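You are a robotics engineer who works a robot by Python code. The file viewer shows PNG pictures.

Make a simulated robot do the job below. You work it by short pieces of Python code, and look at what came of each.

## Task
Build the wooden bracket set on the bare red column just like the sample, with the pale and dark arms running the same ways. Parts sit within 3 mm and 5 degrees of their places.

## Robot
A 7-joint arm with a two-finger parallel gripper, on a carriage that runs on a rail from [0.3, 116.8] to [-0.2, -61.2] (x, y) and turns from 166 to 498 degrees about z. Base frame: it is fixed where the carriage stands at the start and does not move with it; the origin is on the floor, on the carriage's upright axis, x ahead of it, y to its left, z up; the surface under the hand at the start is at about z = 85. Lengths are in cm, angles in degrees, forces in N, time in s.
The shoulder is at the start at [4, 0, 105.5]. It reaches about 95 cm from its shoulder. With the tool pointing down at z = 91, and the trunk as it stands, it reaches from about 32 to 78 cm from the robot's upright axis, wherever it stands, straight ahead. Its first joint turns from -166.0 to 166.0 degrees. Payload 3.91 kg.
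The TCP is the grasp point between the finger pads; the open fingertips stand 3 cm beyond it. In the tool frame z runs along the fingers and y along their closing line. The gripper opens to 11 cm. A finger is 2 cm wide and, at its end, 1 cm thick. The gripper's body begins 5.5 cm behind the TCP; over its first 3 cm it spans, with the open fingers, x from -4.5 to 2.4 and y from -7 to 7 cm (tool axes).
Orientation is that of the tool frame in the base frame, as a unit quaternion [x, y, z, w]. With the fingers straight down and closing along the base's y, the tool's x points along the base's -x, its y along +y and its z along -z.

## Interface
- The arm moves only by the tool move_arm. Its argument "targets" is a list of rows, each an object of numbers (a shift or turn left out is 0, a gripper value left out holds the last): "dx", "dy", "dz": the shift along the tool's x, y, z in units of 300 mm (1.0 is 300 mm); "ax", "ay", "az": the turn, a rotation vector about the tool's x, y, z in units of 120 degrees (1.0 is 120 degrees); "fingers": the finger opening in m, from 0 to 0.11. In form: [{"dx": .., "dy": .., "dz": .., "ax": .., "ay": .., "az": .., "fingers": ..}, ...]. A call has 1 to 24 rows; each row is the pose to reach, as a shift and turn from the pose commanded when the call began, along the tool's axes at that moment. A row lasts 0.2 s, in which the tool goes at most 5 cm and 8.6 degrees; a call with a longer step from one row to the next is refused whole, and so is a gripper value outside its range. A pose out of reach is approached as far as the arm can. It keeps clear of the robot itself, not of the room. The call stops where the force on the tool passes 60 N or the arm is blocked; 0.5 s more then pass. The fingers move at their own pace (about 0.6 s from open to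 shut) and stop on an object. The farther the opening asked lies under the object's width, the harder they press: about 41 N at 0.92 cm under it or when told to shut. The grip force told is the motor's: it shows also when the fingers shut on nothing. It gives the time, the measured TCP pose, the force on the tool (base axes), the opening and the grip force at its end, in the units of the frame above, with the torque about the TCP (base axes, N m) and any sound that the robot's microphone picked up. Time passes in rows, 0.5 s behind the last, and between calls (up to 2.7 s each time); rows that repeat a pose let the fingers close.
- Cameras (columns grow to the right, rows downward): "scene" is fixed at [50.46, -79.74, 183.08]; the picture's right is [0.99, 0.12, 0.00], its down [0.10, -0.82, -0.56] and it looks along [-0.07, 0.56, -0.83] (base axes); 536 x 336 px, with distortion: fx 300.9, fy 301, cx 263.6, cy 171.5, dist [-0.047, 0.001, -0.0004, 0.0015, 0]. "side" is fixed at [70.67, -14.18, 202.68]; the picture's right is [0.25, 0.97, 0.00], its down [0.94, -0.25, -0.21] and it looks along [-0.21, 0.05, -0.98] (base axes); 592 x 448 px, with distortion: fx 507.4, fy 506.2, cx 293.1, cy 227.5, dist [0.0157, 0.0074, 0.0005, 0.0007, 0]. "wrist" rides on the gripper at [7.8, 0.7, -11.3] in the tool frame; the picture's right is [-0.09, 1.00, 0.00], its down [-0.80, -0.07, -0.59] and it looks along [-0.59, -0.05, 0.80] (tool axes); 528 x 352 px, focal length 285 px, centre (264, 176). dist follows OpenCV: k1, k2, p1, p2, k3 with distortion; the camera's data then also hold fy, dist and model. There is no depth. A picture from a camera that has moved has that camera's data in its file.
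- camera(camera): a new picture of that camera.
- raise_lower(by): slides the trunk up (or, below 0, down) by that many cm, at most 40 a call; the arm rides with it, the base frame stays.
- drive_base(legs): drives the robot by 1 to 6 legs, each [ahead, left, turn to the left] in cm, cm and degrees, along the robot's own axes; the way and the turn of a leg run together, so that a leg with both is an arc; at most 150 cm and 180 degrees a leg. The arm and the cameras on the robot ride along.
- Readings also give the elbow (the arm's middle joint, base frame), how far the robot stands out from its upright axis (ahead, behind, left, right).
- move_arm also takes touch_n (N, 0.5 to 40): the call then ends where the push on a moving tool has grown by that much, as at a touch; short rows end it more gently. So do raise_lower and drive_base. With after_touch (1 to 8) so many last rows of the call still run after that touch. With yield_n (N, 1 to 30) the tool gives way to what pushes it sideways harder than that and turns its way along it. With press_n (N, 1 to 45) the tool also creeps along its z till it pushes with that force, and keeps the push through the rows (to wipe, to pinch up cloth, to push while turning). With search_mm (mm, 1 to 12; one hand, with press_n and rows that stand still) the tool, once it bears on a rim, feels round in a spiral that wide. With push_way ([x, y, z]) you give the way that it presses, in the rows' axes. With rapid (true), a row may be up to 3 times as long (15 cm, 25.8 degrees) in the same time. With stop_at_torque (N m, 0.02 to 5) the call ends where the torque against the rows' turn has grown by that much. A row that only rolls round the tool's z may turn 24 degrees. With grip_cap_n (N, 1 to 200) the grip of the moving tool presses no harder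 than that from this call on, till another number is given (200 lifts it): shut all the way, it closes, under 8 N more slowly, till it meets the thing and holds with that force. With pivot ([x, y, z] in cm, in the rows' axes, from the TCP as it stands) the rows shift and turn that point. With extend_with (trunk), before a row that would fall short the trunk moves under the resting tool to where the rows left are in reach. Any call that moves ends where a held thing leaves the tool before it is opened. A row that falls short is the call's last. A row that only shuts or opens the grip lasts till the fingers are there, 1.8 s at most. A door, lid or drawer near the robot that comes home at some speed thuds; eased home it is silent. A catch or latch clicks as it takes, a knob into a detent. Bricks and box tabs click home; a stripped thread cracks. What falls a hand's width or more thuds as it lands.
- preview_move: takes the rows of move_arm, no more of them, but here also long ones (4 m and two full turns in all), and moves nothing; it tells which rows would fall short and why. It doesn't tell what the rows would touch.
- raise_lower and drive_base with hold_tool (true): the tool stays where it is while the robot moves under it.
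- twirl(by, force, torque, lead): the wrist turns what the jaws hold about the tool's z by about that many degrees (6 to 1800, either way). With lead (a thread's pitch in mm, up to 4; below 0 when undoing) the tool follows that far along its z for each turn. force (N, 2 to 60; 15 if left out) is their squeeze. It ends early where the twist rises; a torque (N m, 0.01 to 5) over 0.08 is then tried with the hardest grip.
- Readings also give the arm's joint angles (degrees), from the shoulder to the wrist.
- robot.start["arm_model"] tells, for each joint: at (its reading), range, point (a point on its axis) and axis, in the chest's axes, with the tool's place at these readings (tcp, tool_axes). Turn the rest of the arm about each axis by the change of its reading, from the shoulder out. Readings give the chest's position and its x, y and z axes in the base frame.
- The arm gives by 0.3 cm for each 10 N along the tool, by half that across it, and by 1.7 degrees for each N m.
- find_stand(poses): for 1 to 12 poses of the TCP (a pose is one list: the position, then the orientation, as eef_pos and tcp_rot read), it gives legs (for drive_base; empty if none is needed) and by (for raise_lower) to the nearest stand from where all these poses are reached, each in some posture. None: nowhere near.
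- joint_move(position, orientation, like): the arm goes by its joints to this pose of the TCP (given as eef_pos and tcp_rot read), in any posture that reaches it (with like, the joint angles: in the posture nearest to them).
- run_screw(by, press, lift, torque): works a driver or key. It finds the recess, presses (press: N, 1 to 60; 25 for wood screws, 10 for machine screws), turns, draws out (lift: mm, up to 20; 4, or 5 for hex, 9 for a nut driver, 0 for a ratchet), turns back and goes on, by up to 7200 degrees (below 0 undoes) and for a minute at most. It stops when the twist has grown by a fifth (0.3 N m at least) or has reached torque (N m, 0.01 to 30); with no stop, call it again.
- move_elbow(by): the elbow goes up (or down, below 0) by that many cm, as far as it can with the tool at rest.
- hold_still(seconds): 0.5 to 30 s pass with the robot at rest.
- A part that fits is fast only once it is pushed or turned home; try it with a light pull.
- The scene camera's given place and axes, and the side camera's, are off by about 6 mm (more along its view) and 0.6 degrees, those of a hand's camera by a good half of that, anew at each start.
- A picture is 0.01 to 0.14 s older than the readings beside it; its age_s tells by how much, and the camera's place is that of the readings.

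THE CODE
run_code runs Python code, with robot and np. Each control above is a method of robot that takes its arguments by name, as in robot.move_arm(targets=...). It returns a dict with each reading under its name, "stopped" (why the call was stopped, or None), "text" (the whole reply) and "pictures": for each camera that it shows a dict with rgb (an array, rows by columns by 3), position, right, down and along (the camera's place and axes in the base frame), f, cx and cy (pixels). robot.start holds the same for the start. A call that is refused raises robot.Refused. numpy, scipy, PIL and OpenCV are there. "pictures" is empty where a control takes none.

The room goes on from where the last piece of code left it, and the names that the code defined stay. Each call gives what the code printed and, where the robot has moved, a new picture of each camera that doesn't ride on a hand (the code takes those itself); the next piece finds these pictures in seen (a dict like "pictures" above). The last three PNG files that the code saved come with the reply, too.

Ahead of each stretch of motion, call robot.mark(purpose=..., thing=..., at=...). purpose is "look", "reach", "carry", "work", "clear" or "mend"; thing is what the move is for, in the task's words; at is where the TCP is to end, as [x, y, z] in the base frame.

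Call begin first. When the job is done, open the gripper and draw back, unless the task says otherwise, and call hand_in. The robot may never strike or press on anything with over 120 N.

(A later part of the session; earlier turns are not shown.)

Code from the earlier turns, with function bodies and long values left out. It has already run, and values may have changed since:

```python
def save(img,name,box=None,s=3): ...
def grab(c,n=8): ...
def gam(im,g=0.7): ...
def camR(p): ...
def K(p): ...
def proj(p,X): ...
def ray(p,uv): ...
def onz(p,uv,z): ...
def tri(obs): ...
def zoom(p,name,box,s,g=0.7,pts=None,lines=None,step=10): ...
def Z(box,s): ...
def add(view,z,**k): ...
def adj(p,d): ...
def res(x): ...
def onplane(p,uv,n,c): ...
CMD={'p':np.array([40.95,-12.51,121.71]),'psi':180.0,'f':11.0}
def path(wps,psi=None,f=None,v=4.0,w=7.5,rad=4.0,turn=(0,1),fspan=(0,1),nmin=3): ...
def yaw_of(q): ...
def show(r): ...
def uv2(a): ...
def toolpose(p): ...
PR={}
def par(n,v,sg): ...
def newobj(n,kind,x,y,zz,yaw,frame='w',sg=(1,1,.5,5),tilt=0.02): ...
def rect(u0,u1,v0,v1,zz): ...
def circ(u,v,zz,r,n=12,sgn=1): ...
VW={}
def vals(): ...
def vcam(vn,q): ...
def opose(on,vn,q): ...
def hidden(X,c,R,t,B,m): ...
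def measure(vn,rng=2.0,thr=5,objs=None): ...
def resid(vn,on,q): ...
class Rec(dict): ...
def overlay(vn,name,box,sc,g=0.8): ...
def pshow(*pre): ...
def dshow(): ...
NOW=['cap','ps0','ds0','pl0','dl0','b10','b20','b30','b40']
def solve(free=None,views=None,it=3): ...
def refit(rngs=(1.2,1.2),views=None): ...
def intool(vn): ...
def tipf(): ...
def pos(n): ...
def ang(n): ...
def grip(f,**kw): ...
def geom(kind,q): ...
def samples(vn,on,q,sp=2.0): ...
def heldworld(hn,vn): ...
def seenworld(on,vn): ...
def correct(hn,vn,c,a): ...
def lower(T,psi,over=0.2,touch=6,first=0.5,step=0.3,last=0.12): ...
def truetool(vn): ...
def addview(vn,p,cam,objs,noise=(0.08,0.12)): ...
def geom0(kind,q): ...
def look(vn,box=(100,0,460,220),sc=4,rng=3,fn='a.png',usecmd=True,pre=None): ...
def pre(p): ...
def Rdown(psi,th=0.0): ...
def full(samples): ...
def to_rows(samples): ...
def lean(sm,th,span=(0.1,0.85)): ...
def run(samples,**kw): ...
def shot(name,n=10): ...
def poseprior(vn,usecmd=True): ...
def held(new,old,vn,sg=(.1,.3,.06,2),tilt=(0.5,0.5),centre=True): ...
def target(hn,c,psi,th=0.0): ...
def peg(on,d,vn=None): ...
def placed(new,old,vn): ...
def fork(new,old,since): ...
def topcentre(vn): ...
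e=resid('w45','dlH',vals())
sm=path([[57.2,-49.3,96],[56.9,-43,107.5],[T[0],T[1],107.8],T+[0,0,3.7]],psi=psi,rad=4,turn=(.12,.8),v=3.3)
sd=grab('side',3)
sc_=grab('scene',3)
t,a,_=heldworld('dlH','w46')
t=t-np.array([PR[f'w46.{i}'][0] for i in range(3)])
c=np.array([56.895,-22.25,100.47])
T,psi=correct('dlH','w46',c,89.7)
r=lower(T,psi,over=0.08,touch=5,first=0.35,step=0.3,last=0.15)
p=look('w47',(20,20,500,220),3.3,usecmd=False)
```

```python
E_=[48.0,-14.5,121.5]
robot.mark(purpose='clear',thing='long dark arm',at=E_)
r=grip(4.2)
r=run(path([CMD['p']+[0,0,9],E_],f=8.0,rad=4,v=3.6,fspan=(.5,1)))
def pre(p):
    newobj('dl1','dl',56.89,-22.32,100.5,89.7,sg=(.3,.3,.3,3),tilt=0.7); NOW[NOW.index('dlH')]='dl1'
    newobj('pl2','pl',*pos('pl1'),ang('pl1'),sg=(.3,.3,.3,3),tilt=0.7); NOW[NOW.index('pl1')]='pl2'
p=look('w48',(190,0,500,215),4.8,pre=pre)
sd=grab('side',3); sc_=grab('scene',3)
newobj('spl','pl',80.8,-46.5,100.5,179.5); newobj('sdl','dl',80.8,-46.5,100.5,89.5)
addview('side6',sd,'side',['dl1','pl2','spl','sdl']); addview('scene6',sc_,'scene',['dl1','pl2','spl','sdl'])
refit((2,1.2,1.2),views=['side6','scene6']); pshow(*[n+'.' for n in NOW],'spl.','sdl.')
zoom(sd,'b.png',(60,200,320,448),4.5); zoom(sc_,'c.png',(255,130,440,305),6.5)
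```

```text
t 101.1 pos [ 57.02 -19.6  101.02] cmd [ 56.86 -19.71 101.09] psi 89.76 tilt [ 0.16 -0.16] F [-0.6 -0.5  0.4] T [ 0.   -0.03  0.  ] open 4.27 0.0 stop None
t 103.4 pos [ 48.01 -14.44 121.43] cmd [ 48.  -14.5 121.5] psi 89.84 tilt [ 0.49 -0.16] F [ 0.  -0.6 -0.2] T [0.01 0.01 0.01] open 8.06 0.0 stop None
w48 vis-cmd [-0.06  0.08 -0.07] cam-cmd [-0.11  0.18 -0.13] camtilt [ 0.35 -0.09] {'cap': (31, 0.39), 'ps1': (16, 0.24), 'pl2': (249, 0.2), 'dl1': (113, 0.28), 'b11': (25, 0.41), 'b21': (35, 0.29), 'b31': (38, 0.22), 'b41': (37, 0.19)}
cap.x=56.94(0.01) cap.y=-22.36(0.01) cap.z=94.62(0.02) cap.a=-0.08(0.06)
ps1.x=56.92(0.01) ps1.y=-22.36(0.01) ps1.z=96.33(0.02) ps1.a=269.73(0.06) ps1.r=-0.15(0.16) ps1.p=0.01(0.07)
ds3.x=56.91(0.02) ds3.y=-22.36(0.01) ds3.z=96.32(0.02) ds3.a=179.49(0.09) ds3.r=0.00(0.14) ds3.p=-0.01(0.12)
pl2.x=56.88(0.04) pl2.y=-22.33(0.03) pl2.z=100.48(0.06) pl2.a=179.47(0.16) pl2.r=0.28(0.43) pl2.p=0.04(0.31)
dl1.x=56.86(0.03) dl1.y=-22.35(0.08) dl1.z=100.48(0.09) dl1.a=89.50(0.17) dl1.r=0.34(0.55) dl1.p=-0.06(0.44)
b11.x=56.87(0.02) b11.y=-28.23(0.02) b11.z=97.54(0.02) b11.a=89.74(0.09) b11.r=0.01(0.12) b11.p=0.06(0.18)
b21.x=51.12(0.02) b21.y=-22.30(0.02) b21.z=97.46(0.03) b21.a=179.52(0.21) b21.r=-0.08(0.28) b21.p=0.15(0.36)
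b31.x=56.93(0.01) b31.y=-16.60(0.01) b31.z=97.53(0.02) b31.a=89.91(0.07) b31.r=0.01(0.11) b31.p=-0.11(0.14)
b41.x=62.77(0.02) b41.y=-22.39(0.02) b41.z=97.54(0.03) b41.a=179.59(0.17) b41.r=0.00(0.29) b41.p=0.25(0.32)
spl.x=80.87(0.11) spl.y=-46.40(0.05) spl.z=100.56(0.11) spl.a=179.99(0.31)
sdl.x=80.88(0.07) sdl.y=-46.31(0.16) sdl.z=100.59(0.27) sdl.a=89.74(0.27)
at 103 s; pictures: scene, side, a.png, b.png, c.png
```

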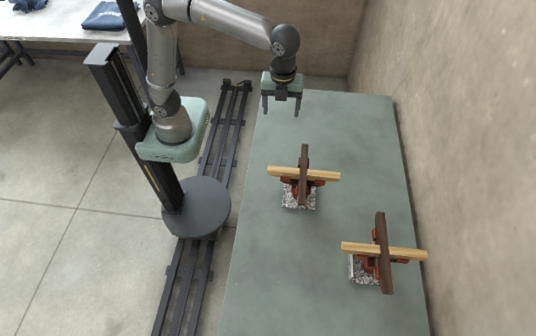

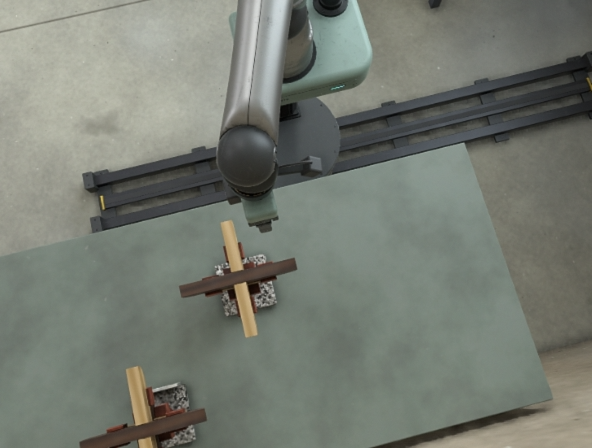

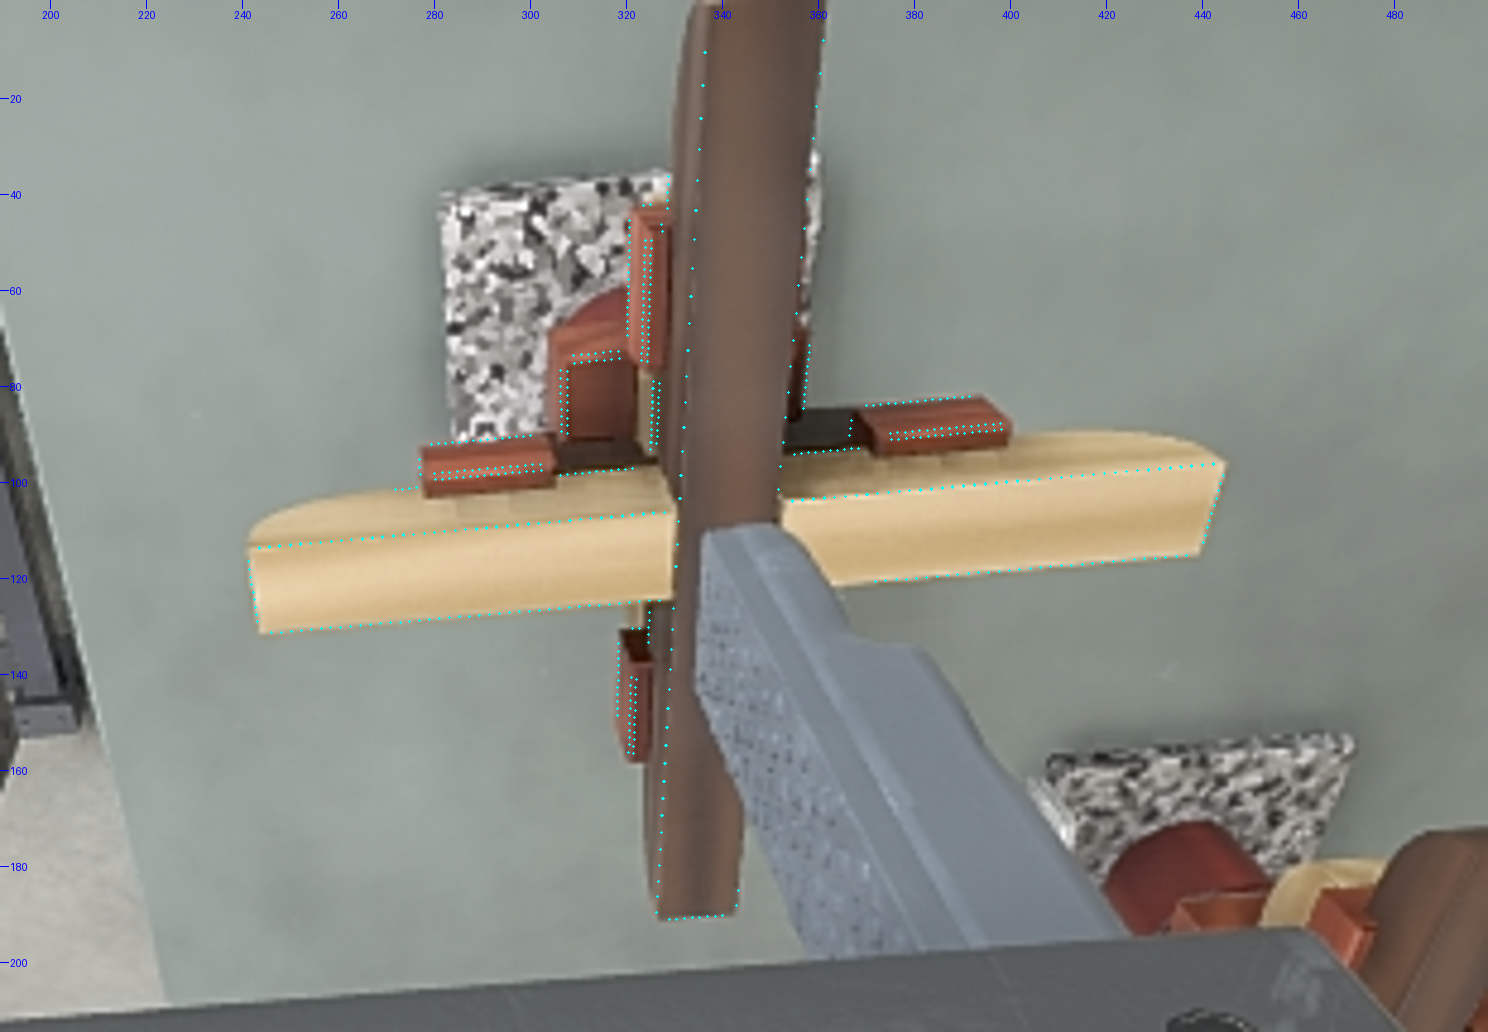

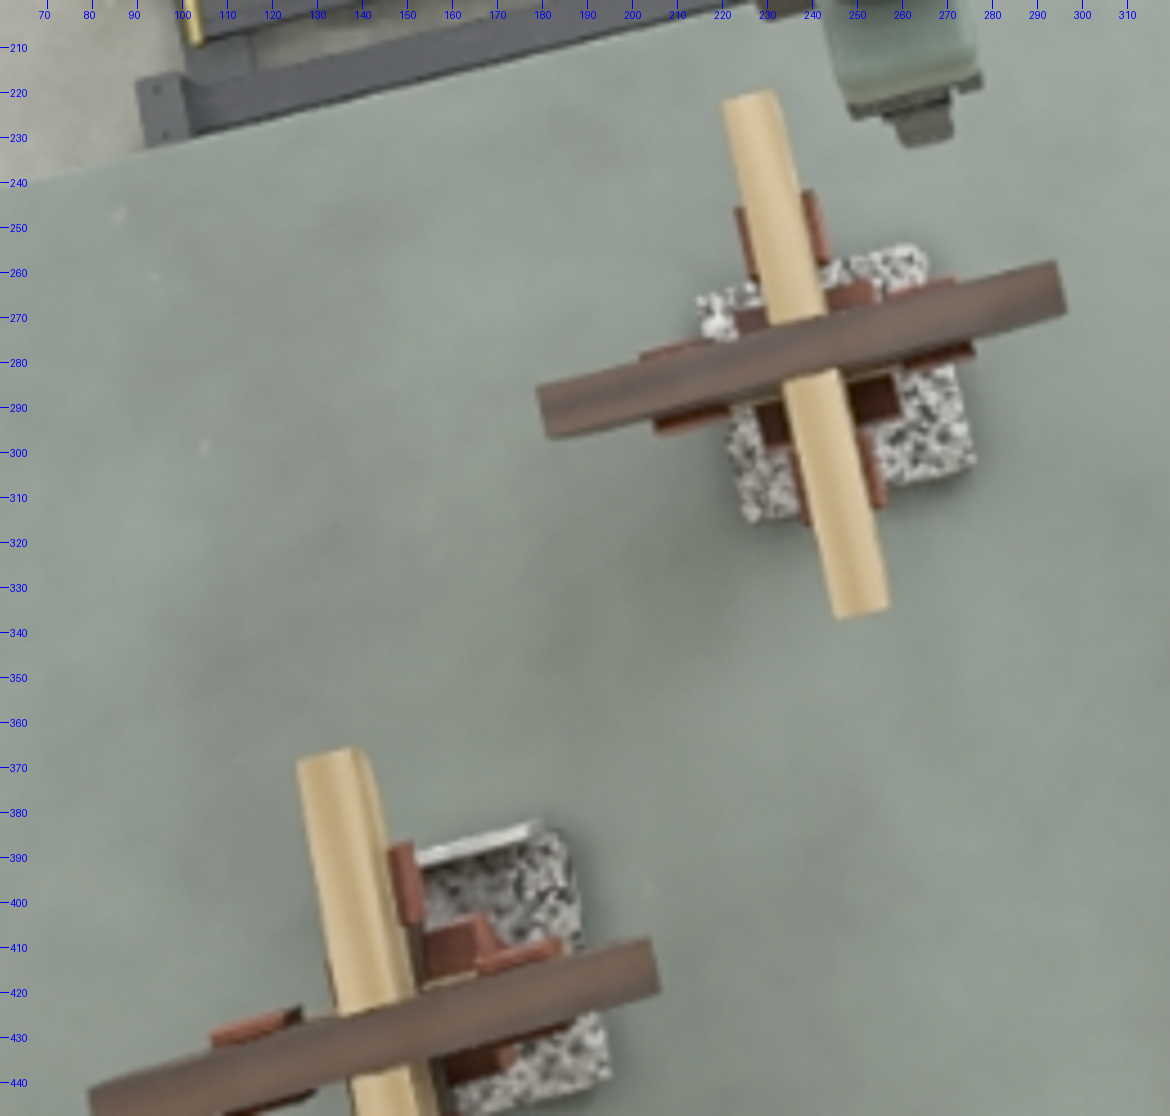

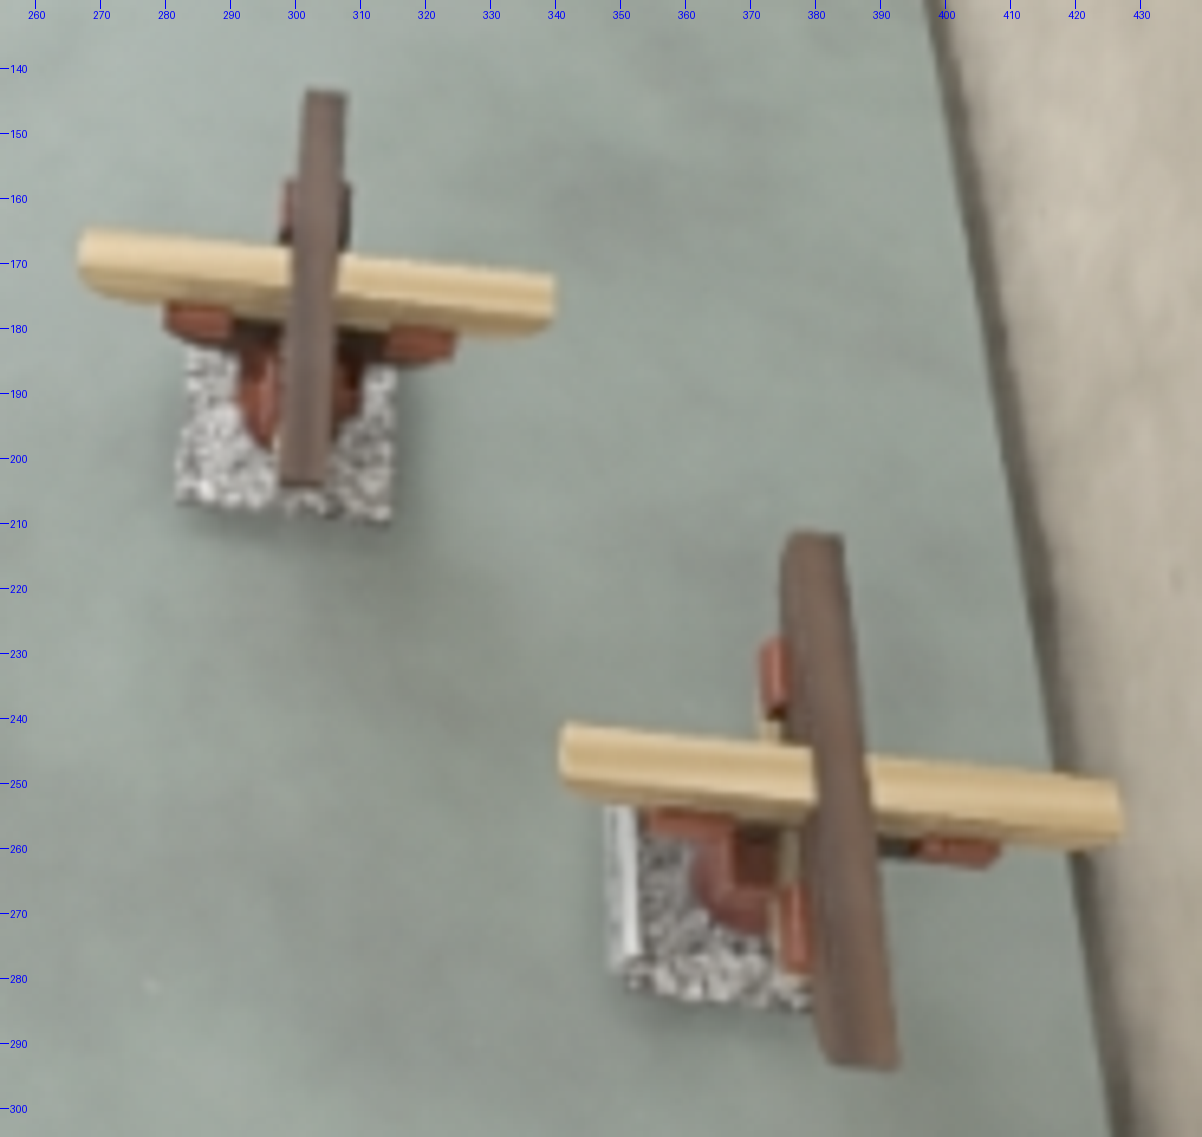

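Request:
hand_in()

```text
Handed in.
```

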